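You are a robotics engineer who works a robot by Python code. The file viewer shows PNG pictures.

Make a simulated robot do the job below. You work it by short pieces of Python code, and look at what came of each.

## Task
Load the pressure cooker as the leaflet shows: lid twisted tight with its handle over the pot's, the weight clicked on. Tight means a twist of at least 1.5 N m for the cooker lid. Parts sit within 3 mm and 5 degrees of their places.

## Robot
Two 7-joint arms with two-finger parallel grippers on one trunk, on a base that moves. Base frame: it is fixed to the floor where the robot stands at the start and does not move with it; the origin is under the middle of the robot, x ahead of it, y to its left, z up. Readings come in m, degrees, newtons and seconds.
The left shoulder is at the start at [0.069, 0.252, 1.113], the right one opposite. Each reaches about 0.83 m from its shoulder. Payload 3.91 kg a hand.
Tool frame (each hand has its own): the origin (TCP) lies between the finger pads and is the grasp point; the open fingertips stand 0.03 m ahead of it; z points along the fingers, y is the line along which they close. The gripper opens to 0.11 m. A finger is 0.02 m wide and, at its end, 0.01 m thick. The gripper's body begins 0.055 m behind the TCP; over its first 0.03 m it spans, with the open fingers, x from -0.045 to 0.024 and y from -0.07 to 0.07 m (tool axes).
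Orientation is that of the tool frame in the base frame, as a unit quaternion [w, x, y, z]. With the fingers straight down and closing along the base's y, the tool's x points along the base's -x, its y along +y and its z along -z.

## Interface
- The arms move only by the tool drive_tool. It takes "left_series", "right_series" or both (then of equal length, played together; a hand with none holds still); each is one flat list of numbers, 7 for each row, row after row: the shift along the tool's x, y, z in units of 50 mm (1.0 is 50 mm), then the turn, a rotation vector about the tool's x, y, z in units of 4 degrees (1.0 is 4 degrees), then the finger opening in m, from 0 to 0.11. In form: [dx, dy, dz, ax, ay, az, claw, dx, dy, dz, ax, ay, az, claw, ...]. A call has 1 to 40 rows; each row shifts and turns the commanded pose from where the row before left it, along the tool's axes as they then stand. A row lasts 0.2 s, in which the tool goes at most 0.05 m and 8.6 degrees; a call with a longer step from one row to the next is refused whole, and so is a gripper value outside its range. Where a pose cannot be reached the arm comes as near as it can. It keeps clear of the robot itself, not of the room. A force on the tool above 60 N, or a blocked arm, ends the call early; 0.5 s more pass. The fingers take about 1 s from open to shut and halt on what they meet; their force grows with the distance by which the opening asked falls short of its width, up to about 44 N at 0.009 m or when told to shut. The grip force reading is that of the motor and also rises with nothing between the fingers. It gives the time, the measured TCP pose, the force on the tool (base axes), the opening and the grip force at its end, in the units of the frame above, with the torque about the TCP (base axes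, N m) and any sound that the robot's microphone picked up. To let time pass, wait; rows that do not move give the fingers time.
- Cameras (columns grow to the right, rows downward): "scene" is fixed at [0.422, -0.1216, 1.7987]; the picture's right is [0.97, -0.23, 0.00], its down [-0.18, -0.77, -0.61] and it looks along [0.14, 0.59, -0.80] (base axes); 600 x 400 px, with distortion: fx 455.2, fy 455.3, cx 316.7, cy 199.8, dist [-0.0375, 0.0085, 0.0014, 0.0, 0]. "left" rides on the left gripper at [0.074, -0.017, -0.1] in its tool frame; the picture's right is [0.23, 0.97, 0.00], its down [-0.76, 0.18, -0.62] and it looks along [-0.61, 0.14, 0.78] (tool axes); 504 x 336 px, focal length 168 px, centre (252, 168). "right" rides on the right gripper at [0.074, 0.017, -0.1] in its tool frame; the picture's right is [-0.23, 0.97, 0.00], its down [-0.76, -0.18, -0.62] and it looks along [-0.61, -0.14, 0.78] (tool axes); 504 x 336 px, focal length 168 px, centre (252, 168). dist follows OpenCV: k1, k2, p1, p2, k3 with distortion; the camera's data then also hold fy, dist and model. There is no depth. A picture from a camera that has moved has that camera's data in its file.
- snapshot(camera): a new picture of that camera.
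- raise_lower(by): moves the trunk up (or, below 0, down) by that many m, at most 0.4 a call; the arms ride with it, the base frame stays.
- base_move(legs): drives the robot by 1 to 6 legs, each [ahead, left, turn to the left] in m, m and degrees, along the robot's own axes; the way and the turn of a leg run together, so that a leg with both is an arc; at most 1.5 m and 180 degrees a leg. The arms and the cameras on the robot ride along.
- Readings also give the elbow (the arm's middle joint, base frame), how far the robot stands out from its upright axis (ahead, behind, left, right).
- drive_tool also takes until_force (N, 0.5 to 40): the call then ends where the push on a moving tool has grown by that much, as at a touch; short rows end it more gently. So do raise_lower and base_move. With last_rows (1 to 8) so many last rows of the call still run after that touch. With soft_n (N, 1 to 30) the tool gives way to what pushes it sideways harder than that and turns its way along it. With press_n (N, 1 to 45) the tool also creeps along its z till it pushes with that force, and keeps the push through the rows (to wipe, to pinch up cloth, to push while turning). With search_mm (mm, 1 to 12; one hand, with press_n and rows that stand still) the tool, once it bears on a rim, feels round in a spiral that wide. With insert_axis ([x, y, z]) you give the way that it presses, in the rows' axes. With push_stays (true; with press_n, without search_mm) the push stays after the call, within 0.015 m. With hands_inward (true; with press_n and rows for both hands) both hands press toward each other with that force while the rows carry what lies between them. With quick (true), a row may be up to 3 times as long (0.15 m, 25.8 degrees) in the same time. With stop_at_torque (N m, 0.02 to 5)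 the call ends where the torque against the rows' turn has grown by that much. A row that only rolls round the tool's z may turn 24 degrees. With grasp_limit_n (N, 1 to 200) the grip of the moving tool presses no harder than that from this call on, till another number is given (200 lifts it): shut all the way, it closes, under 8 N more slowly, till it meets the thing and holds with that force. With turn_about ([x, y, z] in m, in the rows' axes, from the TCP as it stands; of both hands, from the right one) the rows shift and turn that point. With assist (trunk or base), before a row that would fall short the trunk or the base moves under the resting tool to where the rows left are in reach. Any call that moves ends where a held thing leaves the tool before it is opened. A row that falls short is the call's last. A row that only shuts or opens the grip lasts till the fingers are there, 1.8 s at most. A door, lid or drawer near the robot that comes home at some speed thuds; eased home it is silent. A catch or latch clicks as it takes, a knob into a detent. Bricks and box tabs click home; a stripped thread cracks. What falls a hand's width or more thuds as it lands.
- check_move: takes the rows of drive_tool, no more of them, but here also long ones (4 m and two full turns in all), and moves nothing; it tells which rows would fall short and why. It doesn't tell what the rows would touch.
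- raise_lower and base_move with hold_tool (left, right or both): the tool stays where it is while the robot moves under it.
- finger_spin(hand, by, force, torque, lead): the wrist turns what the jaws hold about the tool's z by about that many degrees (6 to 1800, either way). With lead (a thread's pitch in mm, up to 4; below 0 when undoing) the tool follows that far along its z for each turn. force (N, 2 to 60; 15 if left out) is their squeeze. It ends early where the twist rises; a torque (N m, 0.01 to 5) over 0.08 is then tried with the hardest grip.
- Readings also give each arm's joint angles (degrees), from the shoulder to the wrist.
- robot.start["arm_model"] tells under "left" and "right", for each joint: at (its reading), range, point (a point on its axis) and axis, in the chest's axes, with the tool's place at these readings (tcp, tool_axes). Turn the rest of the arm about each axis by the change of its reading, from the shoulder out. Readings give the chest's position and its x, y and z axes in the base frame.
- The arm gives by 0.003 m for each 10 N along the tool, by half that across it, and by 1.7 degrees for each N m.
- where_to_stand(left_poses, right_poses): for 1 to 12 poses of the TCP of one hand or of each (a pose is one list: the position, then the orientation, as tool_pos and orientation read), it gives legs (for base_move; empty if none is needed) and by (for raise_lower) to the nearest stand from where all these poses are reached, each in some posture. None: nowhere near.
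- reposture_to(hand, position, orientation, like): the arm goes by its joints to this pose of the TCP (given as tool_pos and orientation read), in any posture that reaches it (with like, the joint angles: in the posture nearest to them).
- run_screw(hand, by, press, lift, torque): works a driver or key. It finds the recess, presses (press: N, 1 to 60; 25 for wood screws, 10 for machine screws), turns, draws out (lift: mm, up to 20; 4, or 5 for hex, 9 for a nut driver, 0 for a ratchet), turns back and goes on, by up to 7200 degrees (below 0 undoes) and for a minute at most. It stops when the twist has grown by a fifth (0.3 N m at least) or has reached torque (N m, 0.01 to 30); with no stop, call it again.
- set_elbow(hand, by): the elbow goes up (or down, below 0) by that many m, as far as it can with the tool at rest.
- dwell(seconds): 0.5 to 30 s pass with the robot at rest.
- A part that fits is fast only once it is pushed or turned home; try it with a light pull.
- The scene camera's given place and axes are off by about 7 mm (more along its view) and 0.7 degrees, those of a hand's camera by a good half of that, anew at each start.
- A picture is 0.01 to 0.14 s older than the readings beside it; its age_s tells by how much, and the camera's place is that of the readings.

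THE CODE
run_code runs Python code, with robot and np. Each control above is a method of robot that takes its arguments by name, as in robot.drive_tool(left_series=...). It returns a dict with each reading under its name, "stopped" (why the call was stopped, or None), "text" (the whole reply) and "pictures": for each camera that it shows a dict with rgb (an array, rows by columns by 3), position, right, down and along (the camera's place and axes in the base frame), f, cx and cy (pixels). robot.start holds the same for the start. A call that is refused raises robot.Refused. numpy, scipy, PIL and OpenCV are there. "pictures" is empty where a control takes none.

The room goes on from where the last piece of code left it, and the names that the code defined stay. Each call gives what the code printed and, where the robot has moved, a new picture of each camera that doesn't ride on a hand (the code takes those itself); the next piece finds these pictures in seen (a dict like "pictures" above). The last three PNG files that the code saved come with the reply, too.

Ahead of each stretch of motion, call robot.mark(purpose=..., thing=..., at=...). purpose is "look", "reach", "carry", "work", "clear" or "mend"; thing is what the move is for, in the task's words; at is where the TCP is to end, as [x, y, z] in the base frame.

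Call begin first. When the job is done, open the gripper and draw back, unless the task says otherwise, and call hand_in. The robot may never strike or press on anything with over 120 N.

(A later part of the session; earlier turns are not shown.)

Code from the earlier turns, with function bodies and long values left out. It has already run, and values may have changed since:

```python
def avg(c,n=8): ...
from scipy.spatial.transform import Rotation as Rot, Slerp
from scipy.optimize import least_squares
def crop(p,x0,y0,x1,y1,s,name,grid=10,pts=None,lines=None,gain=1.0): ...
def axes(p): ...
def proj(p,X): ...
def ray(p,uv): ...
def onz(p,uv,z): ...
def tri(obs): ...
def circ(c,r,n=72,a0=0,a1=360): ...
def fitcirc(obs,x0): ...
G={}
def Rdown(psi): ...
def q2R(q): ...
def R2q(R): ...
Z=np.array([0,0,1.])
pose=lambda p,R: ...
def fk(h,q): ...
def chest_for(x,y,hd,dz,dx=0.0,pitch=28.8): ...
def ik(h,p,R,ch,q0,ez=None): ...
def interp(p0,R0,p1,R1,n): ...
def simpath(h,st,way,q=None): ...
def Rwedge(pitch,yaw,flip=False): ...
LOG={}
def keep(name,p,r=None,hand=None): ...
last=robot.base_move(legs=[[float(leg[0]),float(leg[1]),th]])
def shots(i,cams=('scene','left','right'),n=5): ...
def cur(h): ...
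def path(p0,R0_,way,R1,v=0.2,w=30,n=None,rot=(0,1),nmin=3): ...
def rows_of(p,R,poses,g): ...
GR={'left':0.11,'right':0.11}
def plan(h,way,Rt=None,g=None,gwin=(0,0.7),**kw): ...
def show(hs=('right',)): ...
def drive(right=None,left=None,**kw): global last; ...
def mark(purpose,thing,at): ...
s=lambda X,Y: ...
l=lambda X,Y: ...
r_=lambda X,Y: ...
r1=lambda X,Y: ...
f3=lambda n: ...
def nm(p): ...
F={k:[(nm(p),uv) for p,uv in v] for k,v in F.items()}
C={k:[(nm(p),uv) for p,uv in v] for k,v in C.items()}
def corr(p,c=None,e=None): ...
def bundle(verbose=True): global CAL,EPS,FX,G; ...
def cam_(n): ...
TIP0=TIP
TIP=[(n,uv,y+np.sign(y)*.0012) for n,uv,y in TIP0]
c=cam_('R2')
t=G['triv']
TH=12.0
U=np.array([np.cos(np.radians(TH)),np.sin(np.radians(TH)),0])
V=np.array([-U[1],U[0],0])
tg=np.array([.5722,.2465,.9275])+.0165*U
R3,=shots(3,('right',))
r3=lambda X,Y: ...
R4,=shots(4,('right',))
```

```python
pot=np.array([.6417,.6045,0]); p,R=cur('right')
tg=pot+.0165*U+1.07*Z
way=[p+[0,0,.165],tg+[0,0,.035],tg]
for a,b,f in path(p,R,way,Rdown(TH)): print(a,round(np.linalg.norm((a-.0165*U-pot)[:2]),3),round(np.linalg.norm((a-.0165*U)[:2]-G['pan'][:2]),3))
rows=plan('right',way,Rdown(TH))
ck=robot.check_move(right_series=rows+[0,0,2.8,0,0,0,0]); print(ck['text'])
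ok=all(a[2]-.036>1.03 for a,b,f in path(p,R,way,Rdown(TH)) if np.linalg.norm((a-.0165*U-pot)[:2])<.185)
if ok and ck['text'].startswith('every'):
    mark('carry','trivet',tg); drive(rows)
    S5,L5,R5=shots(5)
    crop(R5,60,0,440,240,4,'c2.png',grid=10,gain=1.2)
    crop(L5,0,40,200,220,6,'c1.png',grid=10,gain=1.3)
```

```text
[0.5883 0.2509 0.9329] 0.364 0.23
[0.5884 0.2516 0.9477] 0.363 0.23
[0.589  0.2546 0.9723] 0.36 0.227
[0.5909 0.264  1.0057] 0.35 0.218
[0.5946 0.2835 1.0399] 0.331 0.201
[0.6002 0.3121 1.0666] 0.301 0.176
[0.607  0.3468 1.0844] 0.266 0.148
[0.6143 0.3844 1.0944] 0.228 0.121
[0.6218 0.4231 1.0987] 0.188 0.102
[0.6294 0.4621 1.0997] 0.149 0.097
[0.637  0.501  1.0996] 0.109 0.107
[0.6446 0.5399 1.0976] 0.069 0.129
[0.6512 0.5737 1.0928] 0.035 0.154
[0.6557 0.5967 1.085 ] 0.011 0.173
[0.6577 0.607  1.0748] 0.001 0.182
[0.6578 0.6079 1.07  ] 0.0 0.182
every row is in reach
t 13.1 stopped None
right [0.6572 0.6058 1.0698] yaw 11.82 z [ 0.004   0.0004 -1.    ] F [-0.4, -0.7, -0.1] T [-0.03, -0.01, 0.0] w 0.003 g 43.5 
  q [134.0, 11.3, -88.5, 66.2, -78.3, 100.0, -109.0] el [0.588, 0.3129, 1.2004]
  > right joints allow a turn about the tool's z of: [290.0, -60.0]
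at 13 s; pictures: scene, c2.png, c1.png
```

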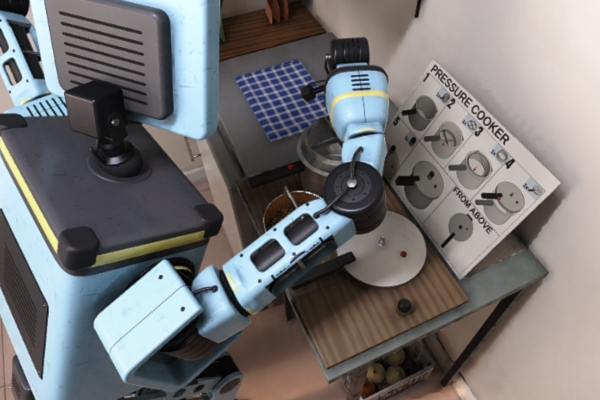

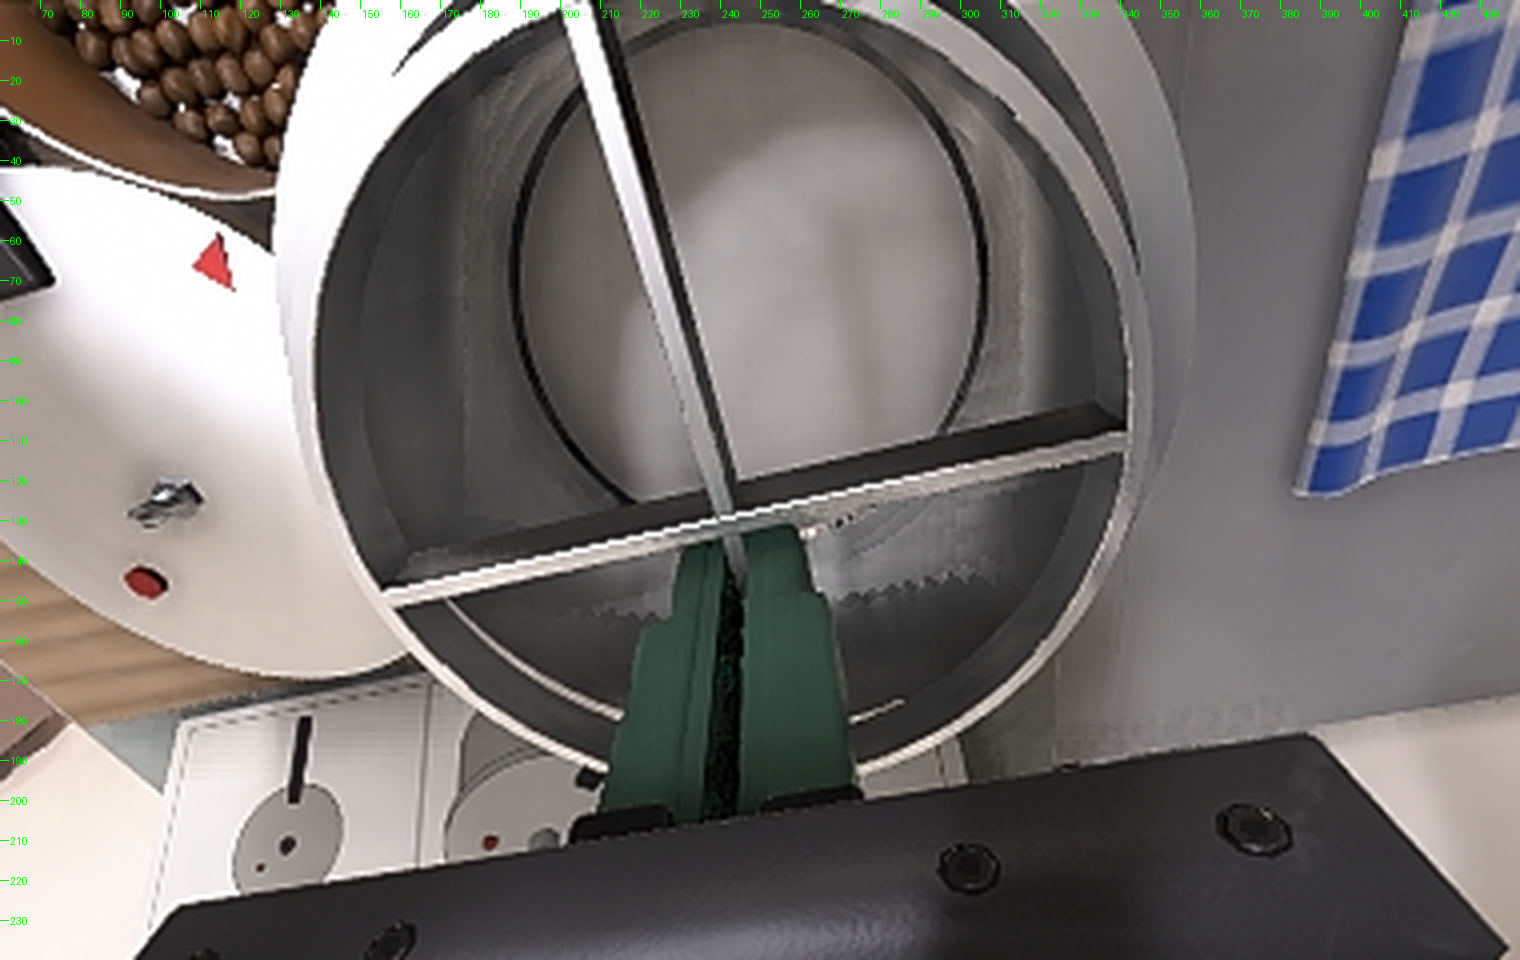

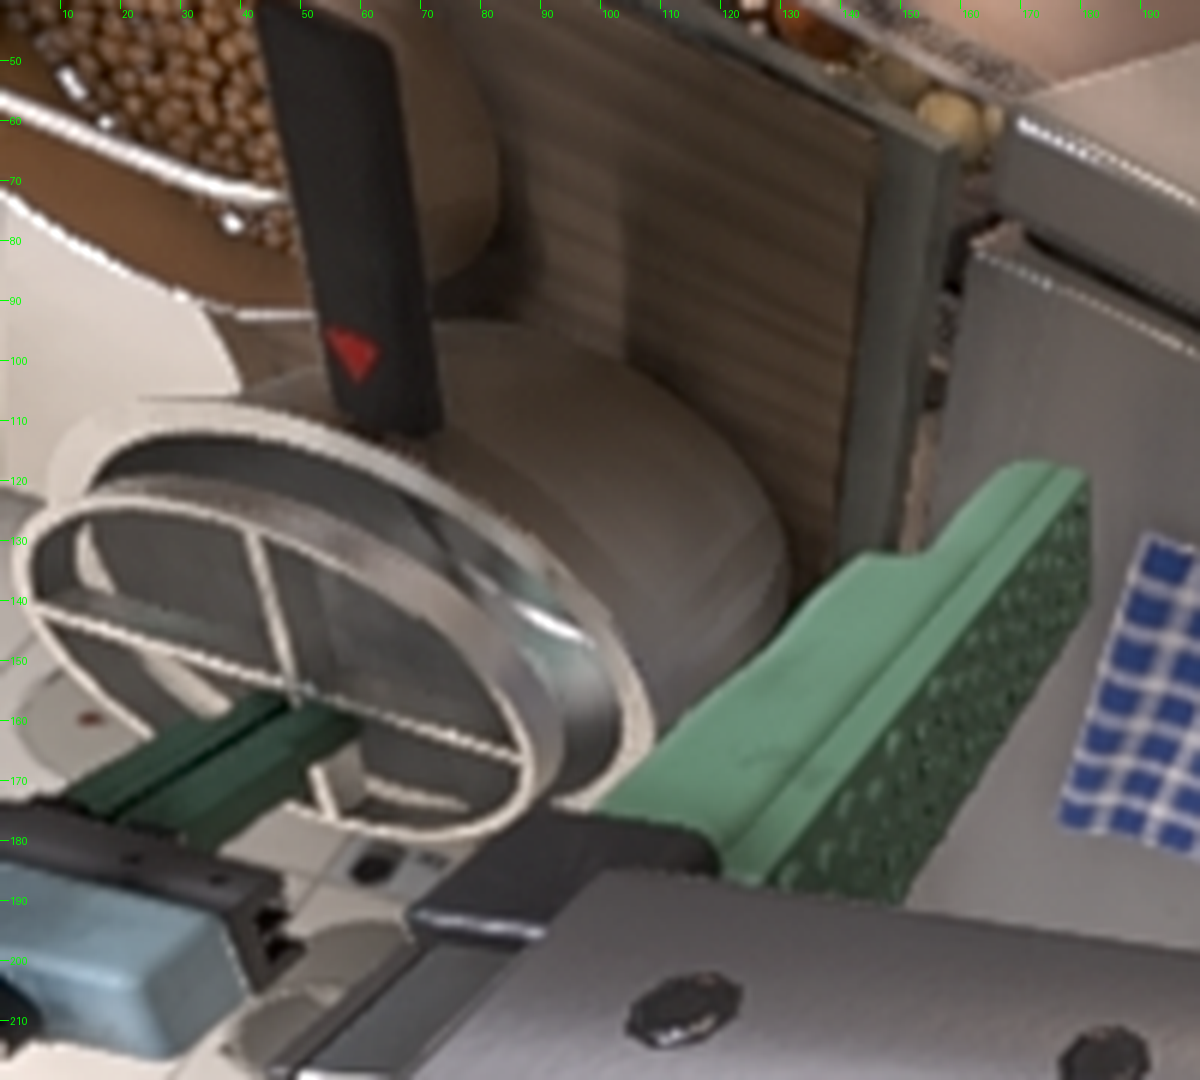

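```python
r5=lambda X,Y:('R5',np.array([60+X/4,Y/4])); l5=lambda X,Y:('L5',np.array([X/6,40+Y/6]))
F['lidred']+=[r5(144,583)]; F['venttop']+=[r5(142,516)]; F['cloth1']+=[r5(1294,494)]
C['pot_out']+=[r5(274,220),r5(1197,270),r5(1160,85),r5(295,80),r5(1175,420)]
C['pot_in']+=[r5(1090,112),r5(1030,25),r5(530,668),r5(880,708)]
C['lid']+=[r5(320,679),r5(150,645),r5(30,572)]
C['pan']+=[r5(230,197),r5(100,166)]
C['pot_floor']=[r5(514,270),r5(984,285),r5(745,20),r5(575,445),r5(910,93),r5(555,130),r5(955,410),r1(1300,828),r1(1165,775),r1(1430,781),s(640,328),s(740,352),l5(550,622)]
G['pot_floor']=np.array([.6417,.6045,.9,.083])
F['tr5c']=[r5(727,521),l5(296,692)]; F['tr5l']=[r5(1138,435),l5(528,762)]; F['tr5r']=[r5(381,601),l5(28,611)]
bundle()
p,R=cur('right'); print('trivet in tool',R.T@(FX['tr5c']-p),R.T@((FX['tr5l']+FX['tr5r'])/2-p))
```

```text
rms 11.577517268584064 tip [0.0099 0.0278]
scene [-2.2822 -0.6193  9.7967] [ 0.1322  0.0162 -0.265 ]
left [2.609  0.1899 2.5572] [-0.5127 -0.0162  0.1982]
right [ 2.338  -0.0027  3.215 ] [-0.0127  0.2296  0.1167]
L0 [ 0.05 -0.16 -0.14] [0.04 0.03 0.11]
L1 [-0.07  0.37 -0.12] [-0.16 -0.04 -0.14]
L5 [-0.06 -0.32  0.01] [ 0.05 -0.01  0.06]
R0 [-0.02  0.18  0.12] [-0.1  -0.04  0.05]
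R1 [-0.1  -0.01 -0.07] [-0.02 -0.03  0.01]
R2 [-0.28 -0.26 -0.02] [ 0.04 -0.03  0.  ]
R3 [ 0.71  0.23 -0.17] [-0.04  0.02 -0.01]
R5 [-0.12 -0.02  0.13] [ 0.1   0.14 -0.07]
trivc [0.5712 0.2468 0.91  ] 0.2
triv_near [0.4989 0.2314 0.9092] 0.6
triv_left [0.5561 0.319  0.9096] 0.2
triv_far [0.6446 0.262  0.9086] 0.3
triv_right [0.5869 0.1746 0.9094] 0.4
lidtri [0.613  0.4301 0.9129] 0.2
lidred [0.7271 0.3443 0.9203] 0.2
lidh_inL [0.6171 0.3783 0.9198] 0.4
lidh_inR [0.6209 0.3561 0.9205] 0.3
boardNR [0.5067 0.1503 0.8925] 0.8
boardNL [0.3963 0.6545 0.8928] 0.4
venttop [0.6873 0.3832 0.9415] 0.4
bailR [0.533  0.3957 0.9495] 1.0
bailL [0.501  0.5498 0.9474] 0.7
pottri [0.5231 0.5785 1.006 ] 1.4
wtop [0.6865 0.229  0.9262] 0.7
boardFR [0.8342 0.2194 0.8915] 0.4
cloth1 [0.5905 0.8304 0.8122] 87.7
cloth2 [0.4374 1.1402 0.8505] 0.4
tr5c [0.6403 0.6026 1.0505] 1.0
tr5l [0.6254 0.6747 1.051 ] 0.4
tr5r [0.6543 0.533  1.054 ] 0.2
pot_in [0.6399 0.6041 1.0197 0.0847]
pot_out [0.64   0.604  1.0192 0.0953]
pan [0.5162 0.4712 0.9501 0.0772]
lid [0.6891 0.3816 0.9093 0.1023]
triv [0.5717 0.2467 0.9091 0.0739]
pot_floor [0.6402 0.6048 0.9021 0.0825]
trivet in tool [0.0172 0.0004 0.0192] [0.0175 0.0017 0.0172]
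at 13 s; pictures: none, as the robot has not moved
```

```python
F['cloth1'].pop(); F['cloth3']=[s(672,106),r5(1294,494),l5(1058,828),('R1',np.array([906,524])/3)]
bundle()
p,R=cur('right'); print('trivet in tool',R.T@(FX['tr5c']-p))
c=cam_('R5')
zt=p[2]-(0.928-FX['trivc'][2])
print(onz(c,r5(727,521)[1],zt),onz(c,r5(1138,435)[1],zt),onz(c,r5(381,601)[1],zt))
for n in ['R2','R3','R4','R5']:
    rr=LOG[n]['r']; Rr=q2R(rr['right_orientation']); print(n,Rr.T@(LOG[n]['position']-np.array(rr['right_tool_pos'])),(Rr.T@axes(LOG[n])).T.ravel())
```

```text
rms 0.9149704551585708 tip [0.0095 0.0285]
scene [-0.024   1.1602 10.645 ] [ 0.1949 -0.0691 -0.229 ]
left [2.268  0.8782 3.3309] [-0.3089  0.0708  0.1675]
right [ 2.5564 -0.7097  4.7061] [-0.1209  0.1881  0.1741]
L0 [-0.06  0.04 -0.15] [-0.02  0.01  0.11]
L1 [-0.02  0.41 -0.11] [-0.11 -0.01 -0.13]
L5 [-0.06 -0.35  0.04] [ 0.09 -0.01  0.04]
R0 [0.01 0.01 0.04] [-0.03 -0.02  0.02]
R1 [-0.14 -0.04 -0.2 ] [ 0.04 -0.01 -0.03]
R2 [-0.36 -0.31 -0.03] [ 0.05 -0.02 -0.01]
R3 [ 0.64  0.21 -0.11] [-0.03  0.02 -0.01]
R5 [ 0.12 -0.03  0.5 ] [-0.02  0.06  0.04]
trivc [0.5719 0.2469 0.9083] 0.2
triv_near [0.4996 0.2315 0.9076] 0.6
triv_left [0.5568 0.3191 0.908 ] 0.2
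triv_far [0.6454 0.262  0.907 ] 0.2
triv_right [0.5875 0.1746 0.9077] 0.4
lidtri [0.6139 0.4303 0.9112] 0.1
lidred [0.7277 0.3443 0.9189] 0.2
lidh_inL [0.6179 0.3784 0.9182] 0.4
lidh_inR [0.6217 0.3562 0.9189] 0.3
boardNR [0.5073 0.1504 0.8908] 0.9
boardNL [0.3963 0.6545 0.8919] 0.8
venttop [0.6881 0.3833 0.94  ] 0.5
bailR [0.5337 0.3959 0.9479] 1.0
bailL [0.5019 0.5506 0.9452] 0.6
pottri [0.5237 0.5787 1.0046] 1.2
wtop [0.6872 0.229  0.9247] 0.7
boardFR [0.8348 0.2193 0.8901] 0.3
cloth1 [0.5044 0.816  0.8548] 0.9
cloth2 [0.4373 1.1406 0.8495] 0.5
tr5c [0.6414 0.6029 1.0487] 0.8
tr5l [0.6267 0.6751 1.0491] 0.1
tr5r [0.6553 0.5331 1.0522] 0.3
cloth3 [0.73   0.8689 0.8557] 1.4
pot_in [0.6411 0.6044 1.018  0.0848]
pot_out [0.6412 0.6043 1.0174 0.0954]
pan [0.517  0.4715 0.9484 0.0773]
lid [0.6899 0.3816 0.9078 0.1023]
triv [0.5725 0.2468 0.9075 0.0739]
pot_floor [0.6418 0.6052 0.9    0.0825]
trivet in tool [0.0161 0.0004 0.021 ]
[0.6407 0.6029 1.0501] [0.6263 0.6745 1.0501] [0.6565 0.5318 1.0501]
R2 [ 0.0737  0.0177 -0.1014] [-0.2274  0.9738 -0.0012 -0.7602 -0.1783 -0.6248 -0.6086 -0.1411  0.7808]
R3 [ 0.0747  0.0162 -0.1004] [-0.2279  0.9737  0.0025 -0.7605 -0.1764 -0.625  -0.6081 -0.1443  0.7806]
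R4 [ 0.0746  0.016  -0.1004] [-0.2277  0.9737  0.0021 -0.7606 -0.1765 -0.6248 -0.608  -0.1439  0.7808]
R5 [ 0.0733  0.0182 -0.1001] [-0.2264  0.974   0.0014 -0.7613 -0.176  -0.6241 -0.6076 -0.1423  0.7814]
at 13 s; pictures: none, as the robot has not moved
```

```python
for i in range(3):
    r=robot.snapshot(camera='right'); print(r['text']); print(r['pictures']['right']['position'])
print(LOG['R5']['position'])
```

```text
taken
[0.5813 0.6086 1.1696]
taken
[0.5813 0.6086 1.1696]
taken
[0.5813 0.6086 1.1696]
[0.5813 0.6086 1.1696]
at 13 s; pictures: none, as the robot has not moved
```

```python
def mount(h):
    sg=1 if h=='right' else -1
    rt=np.array([-sg*.2275,.9738,0]); rt/=np.linalg.norm(rt); rad=np.array([.9738,sg*.2275,0]); rad/=np.linalg.norm(rad)
    al=-.6242*rad+.7813*Z; al/=np.linalg.norm(al)
    return .076*rad-.1002*Z, np.array([rt,np.cross(al,rt),al]).T
def toolof(p,h=None):
    h=h or p['hand']; t,A=mount(h); R=axes(p)@A.T; return np.array(p['position'])-R@t,R
def cur(h): return toolof(robot.snapshot(camera=h)['pictures'][h],h)
for n in ['R0','R1','R2','R3','R4','R5','L0','L1']:
    p,R=toolof(LOG[n]); print(n,p,np.degrees(np.arctan2(-R[0,1],R[1,1])).round(2),R[:,2])
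p,R=cur('right')
tg=p+np.array([.6414-.6410,.6046-.6030,0]); tg[2]=.948
mark('carry','trivet',tg)
drive(plan('right',[[tg[0],tg[1],p[2]-.02],tg],Rdown(TH),v=0.08))
S6,R6=shots(6,('scene','right'))
crop(R6,60,0,440,240,4,'c2.png',grid=10,gain=1.3)
```

```text
R0 [0.3639 0.0301 1.265 ] 0.11 [-0.0012  0.0022 -1.    ]
R1 [0.4241 0.5859 1.266 ] 26.79 [ 0.0014  0.0005 -1.    ]
R2 [0.5874 0.2467 0.9853] 11.83 [-0.0034  0.0028 -1.    ]
R3 [0.5881 0.2494 0.9282] 11.8 [ 0.0029 -0.0023 -1.    ]
R4 [0.588  0.2493 0.9281] 11.81 [ 0.0027 -0.0019 -1.    ]
R5 [0.6577 0.6068 1.0697] 11.89 [ 0.0038 -0.001  -1.    ]
L0 [0.3317 0.3539 1.2613] 0.06 [-0.0017 -0.0009 -1.    ]
L1 [0.2496 0.8596 1.262 ] 26.64 [-0.0006 -0.0018 -1.    ]
t 15.7 stopped None
right [0.6592 0.6077 0.9473] yaw 11.88 z [-0.0049  0.0004 -1.    ] F [0.2, -0.2, -1.2] T [0.01, -0.04, 0.0] w 0.003 g 44.1 
  q [124.4, 13.5, -94.4, 72.4, -83.8, 88.7, -106.5] el [0.6017, 0.3053, 1.1449]
  > right joints allow a turn about the tool's z of: [280.0, -60.0]
at 16 s; pictures: scene, c2.png
```

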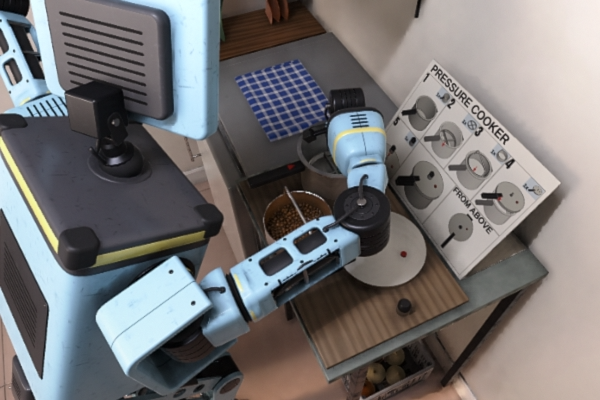

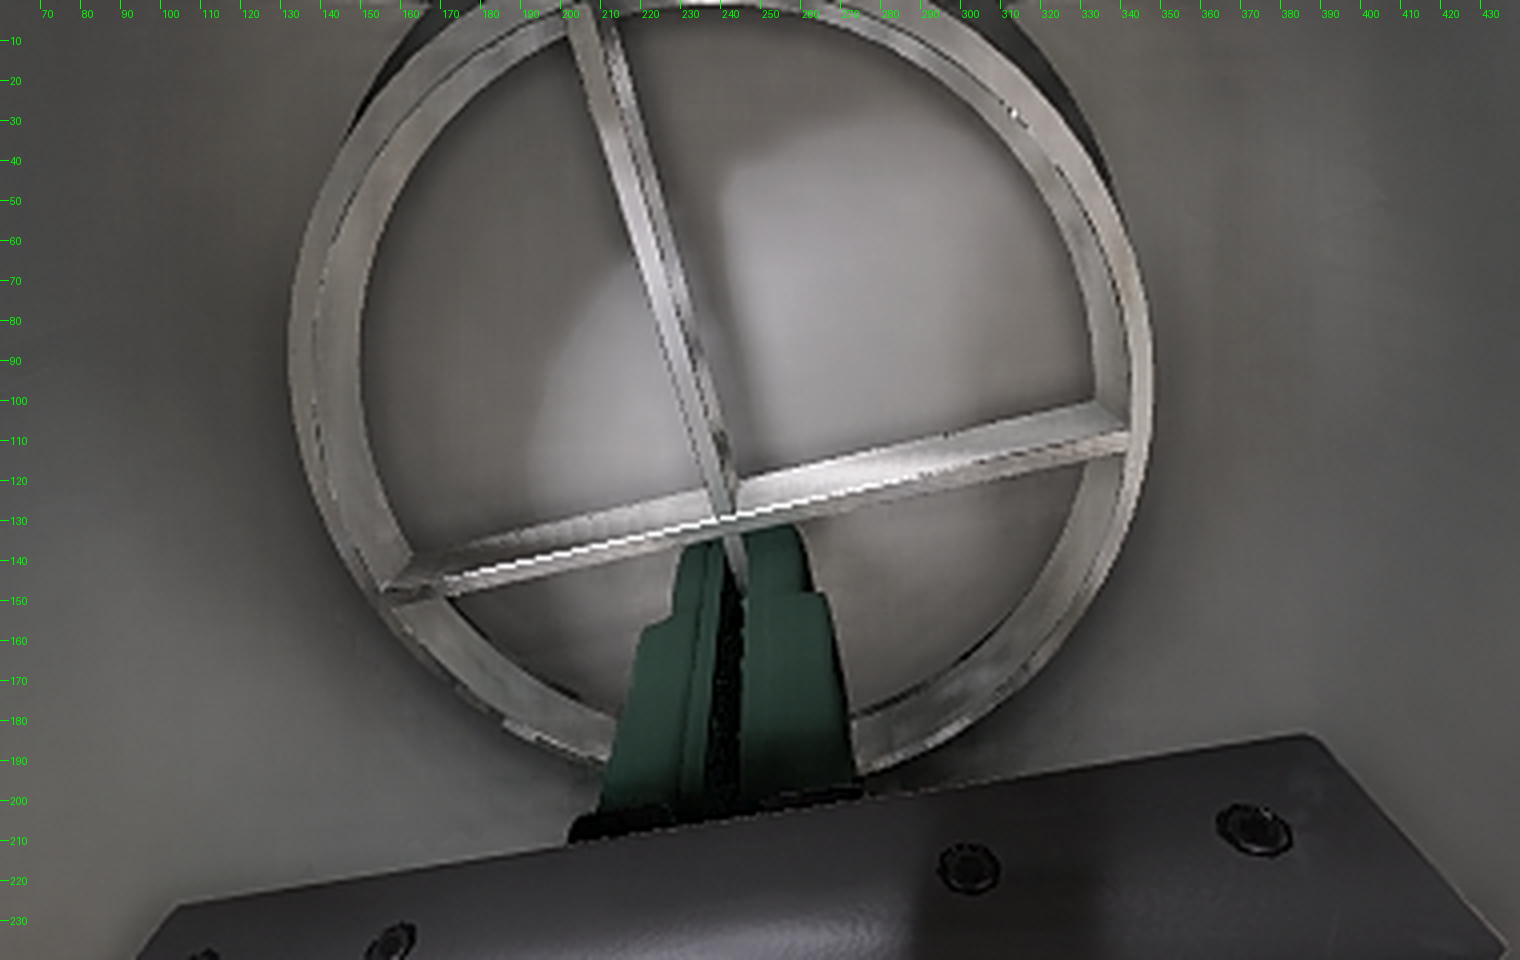

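```python
r6=lambda X,Y:('R6',np.array([60+X/4,Y/4]))
c=cam_('R6'); p,R=cur('right'); print(p,R[:,2])
zt=p[2]-.0198
tc=onz(c,r5(727,521)[1],zt); print('trivet',tc)
for zf in (.897,.900):
    print([round(np.linalg.norm(onz(c,r6(*q)[1],zf)[:2]-tc[:2]),4) for q in [(352,128),(385,62),(432,3),(1108,185),(1066,82),(1010,5)]],[round(np.linalg.norm(onz(c,r6(*q)[1],zf)[:2]-tc[:2]),4) for q in [(480,630),(560,688),(900,693),(980,643)]])
crop(c,120,0,360,210,6,'c2.png',grid=10,gain=1.5,pts=np.r_[proj(c,circ([.6415,.6047,.899],.0845,90)),proj(c,circ([.6415,.6047,.899],.081,90))])
```

```text
[0.6592 0.6077 0.9473] [-0.0049  0.0004 -1.    ]
trivet [0.642  0.6034 0.9275]
[np.float64(0.0852), np.float64(0.0853), np.float64(0.0853), np.float64(0.0845), np.float64(0.0853), np.float64(0.0857)] [np.float64(0.0826), np.float64(0.0837), np.float64(0.0822), np.float64(0.0826)]
[np.float64(0.0841), np.float64(0.0844), np.float64(0.0844), np.float64(0.0835), np.float64(0.0845), np.float64(0.085)] [np.float64(0.0802), np.float64(0.081), np.float64(0.0797), np.float64(0.0804)]
at 16 s; pictures: c2.png
```

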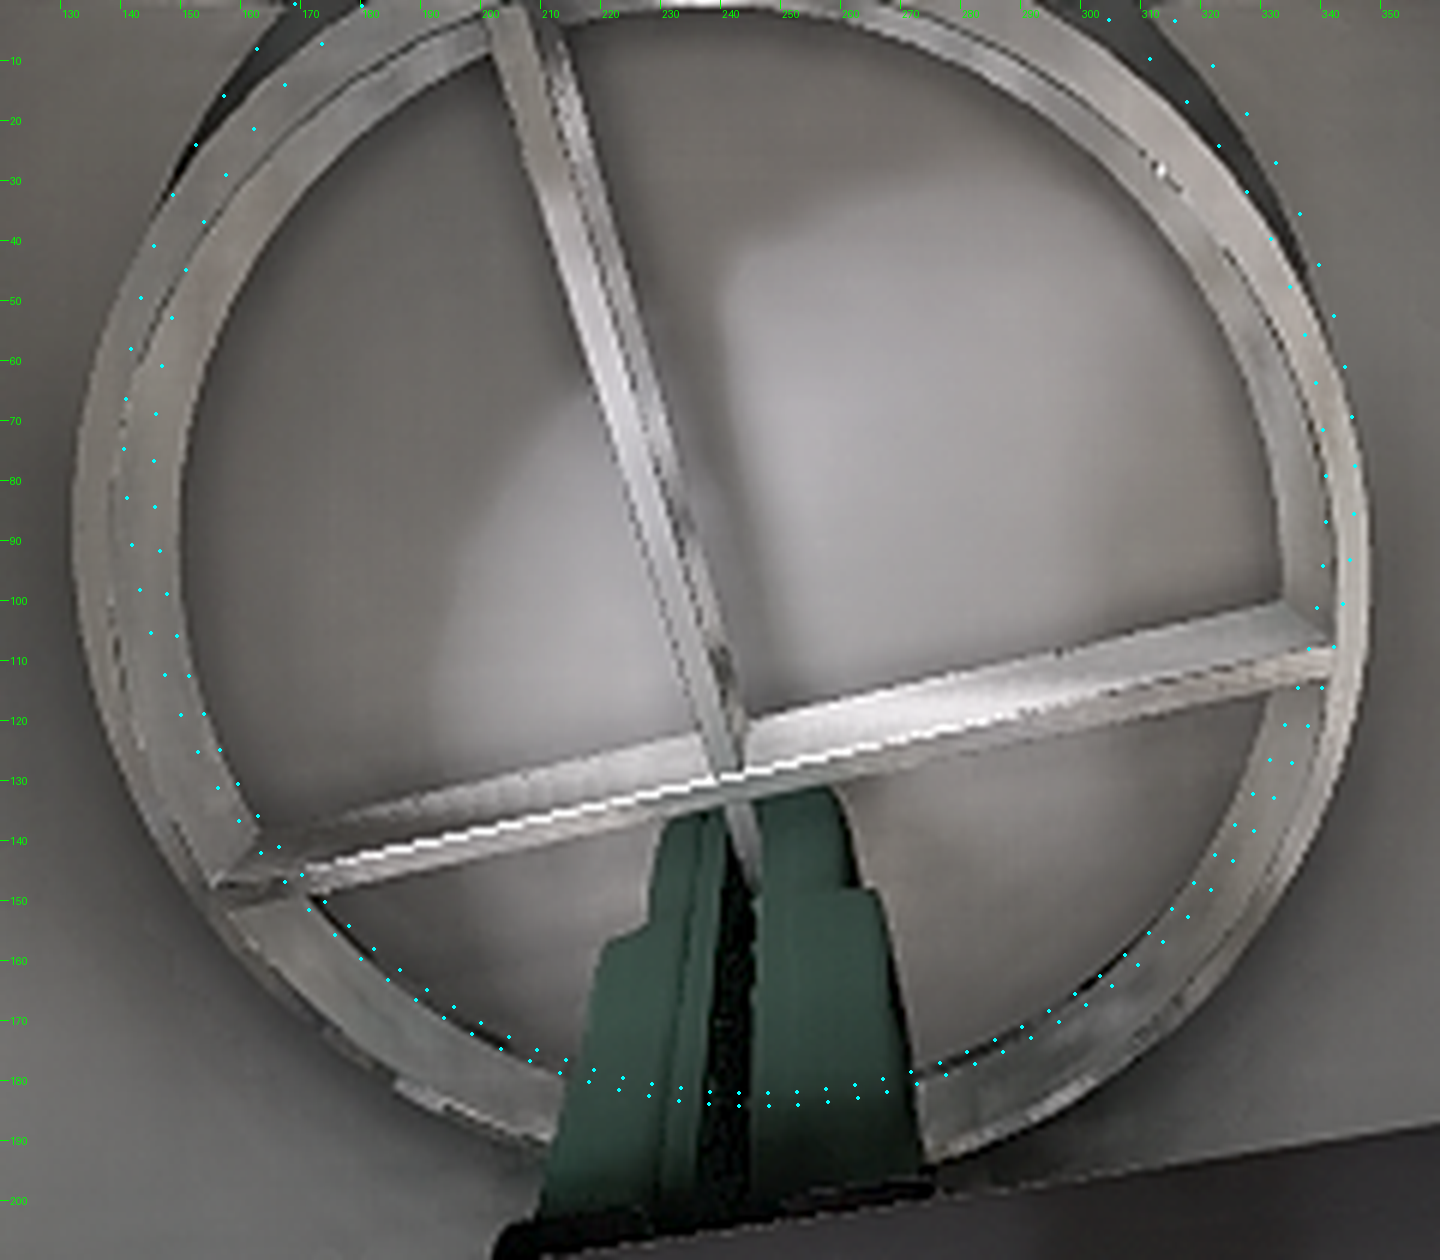

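```python
p,R=cur('right'); tg=np.array([p[0]-.0003,p[1],.930])
mark('carry','trivet',[tg[0],tg[1],.935])
drive(plan('right',[tg],n=8),until_force=3)
R7,=shots(7,('right',))
crop(R7,60,0,440,240,4,'c2.png',grid=10,gain=1.3)
```

```text
t 17.9 stopped stopped in row 8 (right hand): the force on the tool changed by as much as was asked; the commanded pose now lies on the row's line, as far along as the tool got
right [0.6592 0.6087 0.9326] yaw 11.89 z [ 0.0023  0.0024 -1.    ] F [0.6, -0.2, 0.3] T [0.02, -0.03, -0.01] w 0.003 g 44.2 
  q [123.1, 13.5, -95.0, 72.6, -85.0, 87.3, -106.3] el [0.6032, 0.3054, 1.1348]
  > right joints allow a turn about the tool's z of: [280.0, -60.0]
  > stopped in row 8 (right hand): the force on the tool changed by as much as was asked; the commanded pose now lies on the row's line, as far along as the tool got
at 18 s; pictures: scene, c2.png
```

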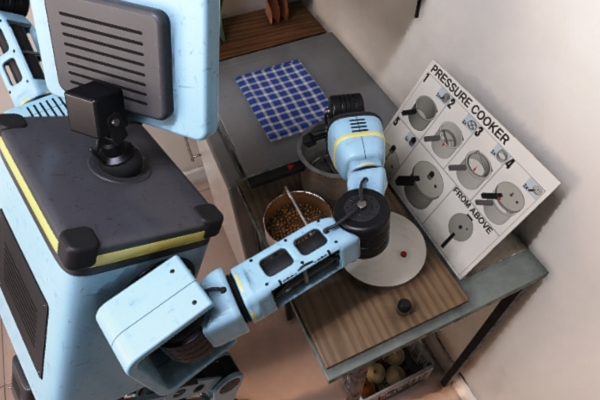

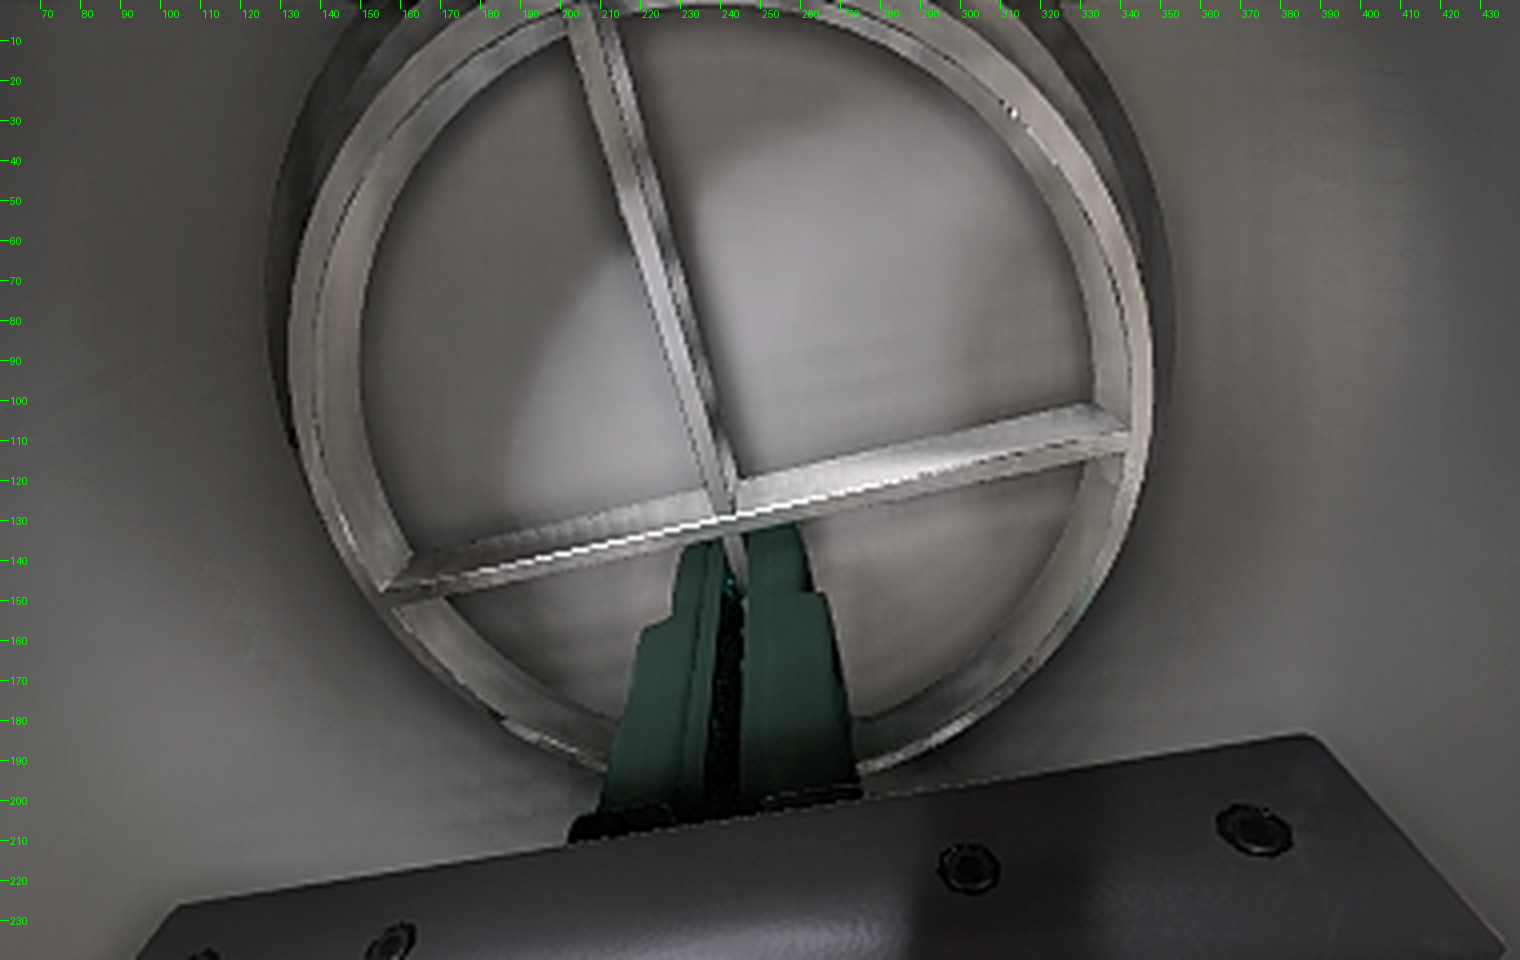

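```python
r7=lambda X,Y:('R7',np.array([60+X/4,Y/4]))
c=cam_('R7'); p,R=cur('right'); tc=onz(c,r5(727,521)[1],p[2]-.0198); print(tc)
E=np.array([onz(c,r7(*q)[1],p[2]-.0326)[:2] for q in [(266,300),(290,448),(283,140),(352,3),(1175,320),(1150,170),(1056,3),(1165,420)]])
o=least_squares(lambda x:np.linalg.norm(E-x[:2],axis=1)-x[2],[.64,.6,.085]); print(o.x,o.x[:2]-tc[:2],np.linalg.norm(E-tc[:2],axis=1))
B=[s(362,585),s(420,678),s(468,755),l(780,456),l(1050,460),r_(1050,656),r_(1300,568),r1(800,428),r1(1100,435),l5(60,122),l5(200,178)]
def rb(x):
    out=[]
    for n,uv in B:
        X=onz(cam_(n),uv,x[1]); out.append(X@U-x[0]-x[2]*(X@V-.354))
    return out
o=least_squares(rb,[.604,.97,0]); print('bail u,z,slope',o.x,o.fun, 'pan u,v',G['pan'][:3]@U,G['pan'][:3]@V)
```

```text
[0.6421 0.6045 0.9128]
[0.6411 0.6041 0.0844] [-0.001  -0.0003] [0.0847 0.085  0.0856 0.0857 0.0845 0.0847 0.0849 0.0843]
bail u,z,slope [ 0.6027  0.9882 -0.0156] [-0.002  -0.0004  0.0009 -0.0011  0.0006 -0.0001  0.0009  0.0006  0.0018 -0.0003 -0.0008] pan u,v 0.6036857328619654 0.35368293011034857
at 18 s; pictures: none, as the robot has not moved
```

```python
CR={'right':Rdown(11.9),'left':Rdown(26.7)}
def plan(h,way,Rt=None,g=None,gwin=(0,0.7),p=None,g0=None,**kw):
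    p=cur(h)[0] if p is None else p
    R=CR[h]; Rt=R if Rt is None else Rt; g0=GR[h] if g0 is None else g0; g1=g0 if g is None else g
    return rows_of(p,R,path(p,R,way,Rt,**kw),lambda a:g0+(g1-g0)*float(np.clip((a-gwin[0])/(gwin[1]-gwin[0]),0,1)))
def drive(right=None,left=None,**kw):
    global last
    a={h+'_series':x for h,x in (('right',right),('left',left)) if x is not None}
    last=robot.drive_tool(**a,**kw)
    for k,x in a.items():
        h=k[:-7]; GR[h]=x[-1]; X=np.array(x).reshape(-1,7)
        if last['stopped'] and np.abs(X[:,3:6]).sum()>0.1: CR[h]=cur(h)[1]
        else:
            for row in X: CR[h]=CR[h]@Rot.from_rotvec(np.radians(row[3:6]*4)).as_matrix()
    show([k[:-7] for k in a]); return last
p,R=cur('right')
pan=np.array([.5168,.4714,0]); tg=pan+1.055*Z
way=[p+[0,0,.12],p+[-.005,-.005,.18],pan+1.11*Z,tg]
for a,b,f in path(p,CR['right'],way,Rdown(TH-90),rot=(.25,.95),w=42): print(a,round(np.linalg.norm((a-pot)[:2]),3),round(np.degrees(np.arctan2(-b[0,1],b[1,1]))))
rows=[0,0,0,0,0,0,.02]+plan('right',way,Rdown(TH-90),g=.03,g0=.02,gwin=(.4,.9),rot=(.25,.95),w=42)
print(len(rows)//7,robot.check_move(right_series=rows)['text'])
```

```text
[0.6592 0.6087 0.9349] 0.018 12
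[0.6592 0.6087 0.9418] 0.018 12
[0.6592 0.6086 0.9534] 0.018 12
[0.6591 0.6086 0.9697] 0.018 12
[0.659  0.6085 0.9906] 0.018 12
[0.6588 0.6083 1.0149] 0.018 12
[0.6584 0.6079 1.0393] 0.017 8
[0.6577 0.6072 1.0636] 0.016 0
[0.6557 0.6052 1.0877] 0.014 -8
[0.6424 0.5923 1.1025] 0.012 -16
[0.6254 0.576  1.1084] 0.033 -24
[0.608  0.5592 1.1107] 0.056 -32
[0.5904 0.5423 1.1113] 0.081 -41
[0.5729 0.5254 1.1105] 0.105 -49
[0.5555 0.5087 1.1073] 0.129 -57
[0.5388 0.4926 1.1001] 0.152 -65
[0.5264 0.4806 1.0886] 0.169 -72
[0.5197 0.4742 1.0753] 0.179 -77
[0.5173 0.4719 1.0642] 0.182 -78
[0.5168 0.4714 1.0573] 0.182 -78
[0.5168 0.4714 1.055 ] 0.183 -78
22 every row is in reach
at 18 s; pictures: scene
```

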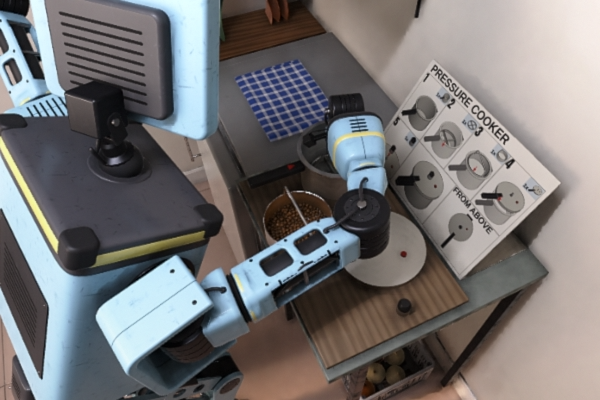

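```python
mark('clear','trivet',p); drive(rows[:7])
R8,=shots(8,('right',),3)
mark('reach','insert pan',tg); drive(rows[7:])
S9,L9,R9=shots(9)
crop(R9,0,0,504,260,3,'c2.png',grid=20,gain=1.2)
crop(L9,0,0,200,200,6,'c1.png',grid=10,gain=1.3)
crop(R8,60,0,440,240,3,'c3.png',grid=10,gain=1.3)
```

```text
t 18.4 stopped None
right [0.6562 0.6097 0.9325] yaw 11.80 z [ 0.0026  0.0011 -1.    ] F [0.8, 0.3, -0.5] T [-0.02, -0.04, 0.02] w 0.0197 g 0.0 
  q [123.1, 13.5, -95.0, 72.8, -85.0, 87.3, -106.0] el [0.6032, 0.3054, 1.1348]
  > right joints allow a turn about the tool's z of: [280.0, -60.0]
t 23.0 stopped None
right [0.5163 0.4712 1.0557] yaw -77.58 z [ 0.0008 -0.0054 -1.    ] F [-0.7, 0.4, -0.2] T [-0.02, 0.03, 0.03] w 0.0288 g 0.1 
  q [144.5, 34.0, -93.7, 118.5, -66.2, 89.8, 8.0] el [0.5995, 0.1764, 1.2365]
  > right joints allow a turn about the tool's z of: [170.0, -180.0]
at 23 s; pictures: scene, c2.png, c1.png, c3.png
```

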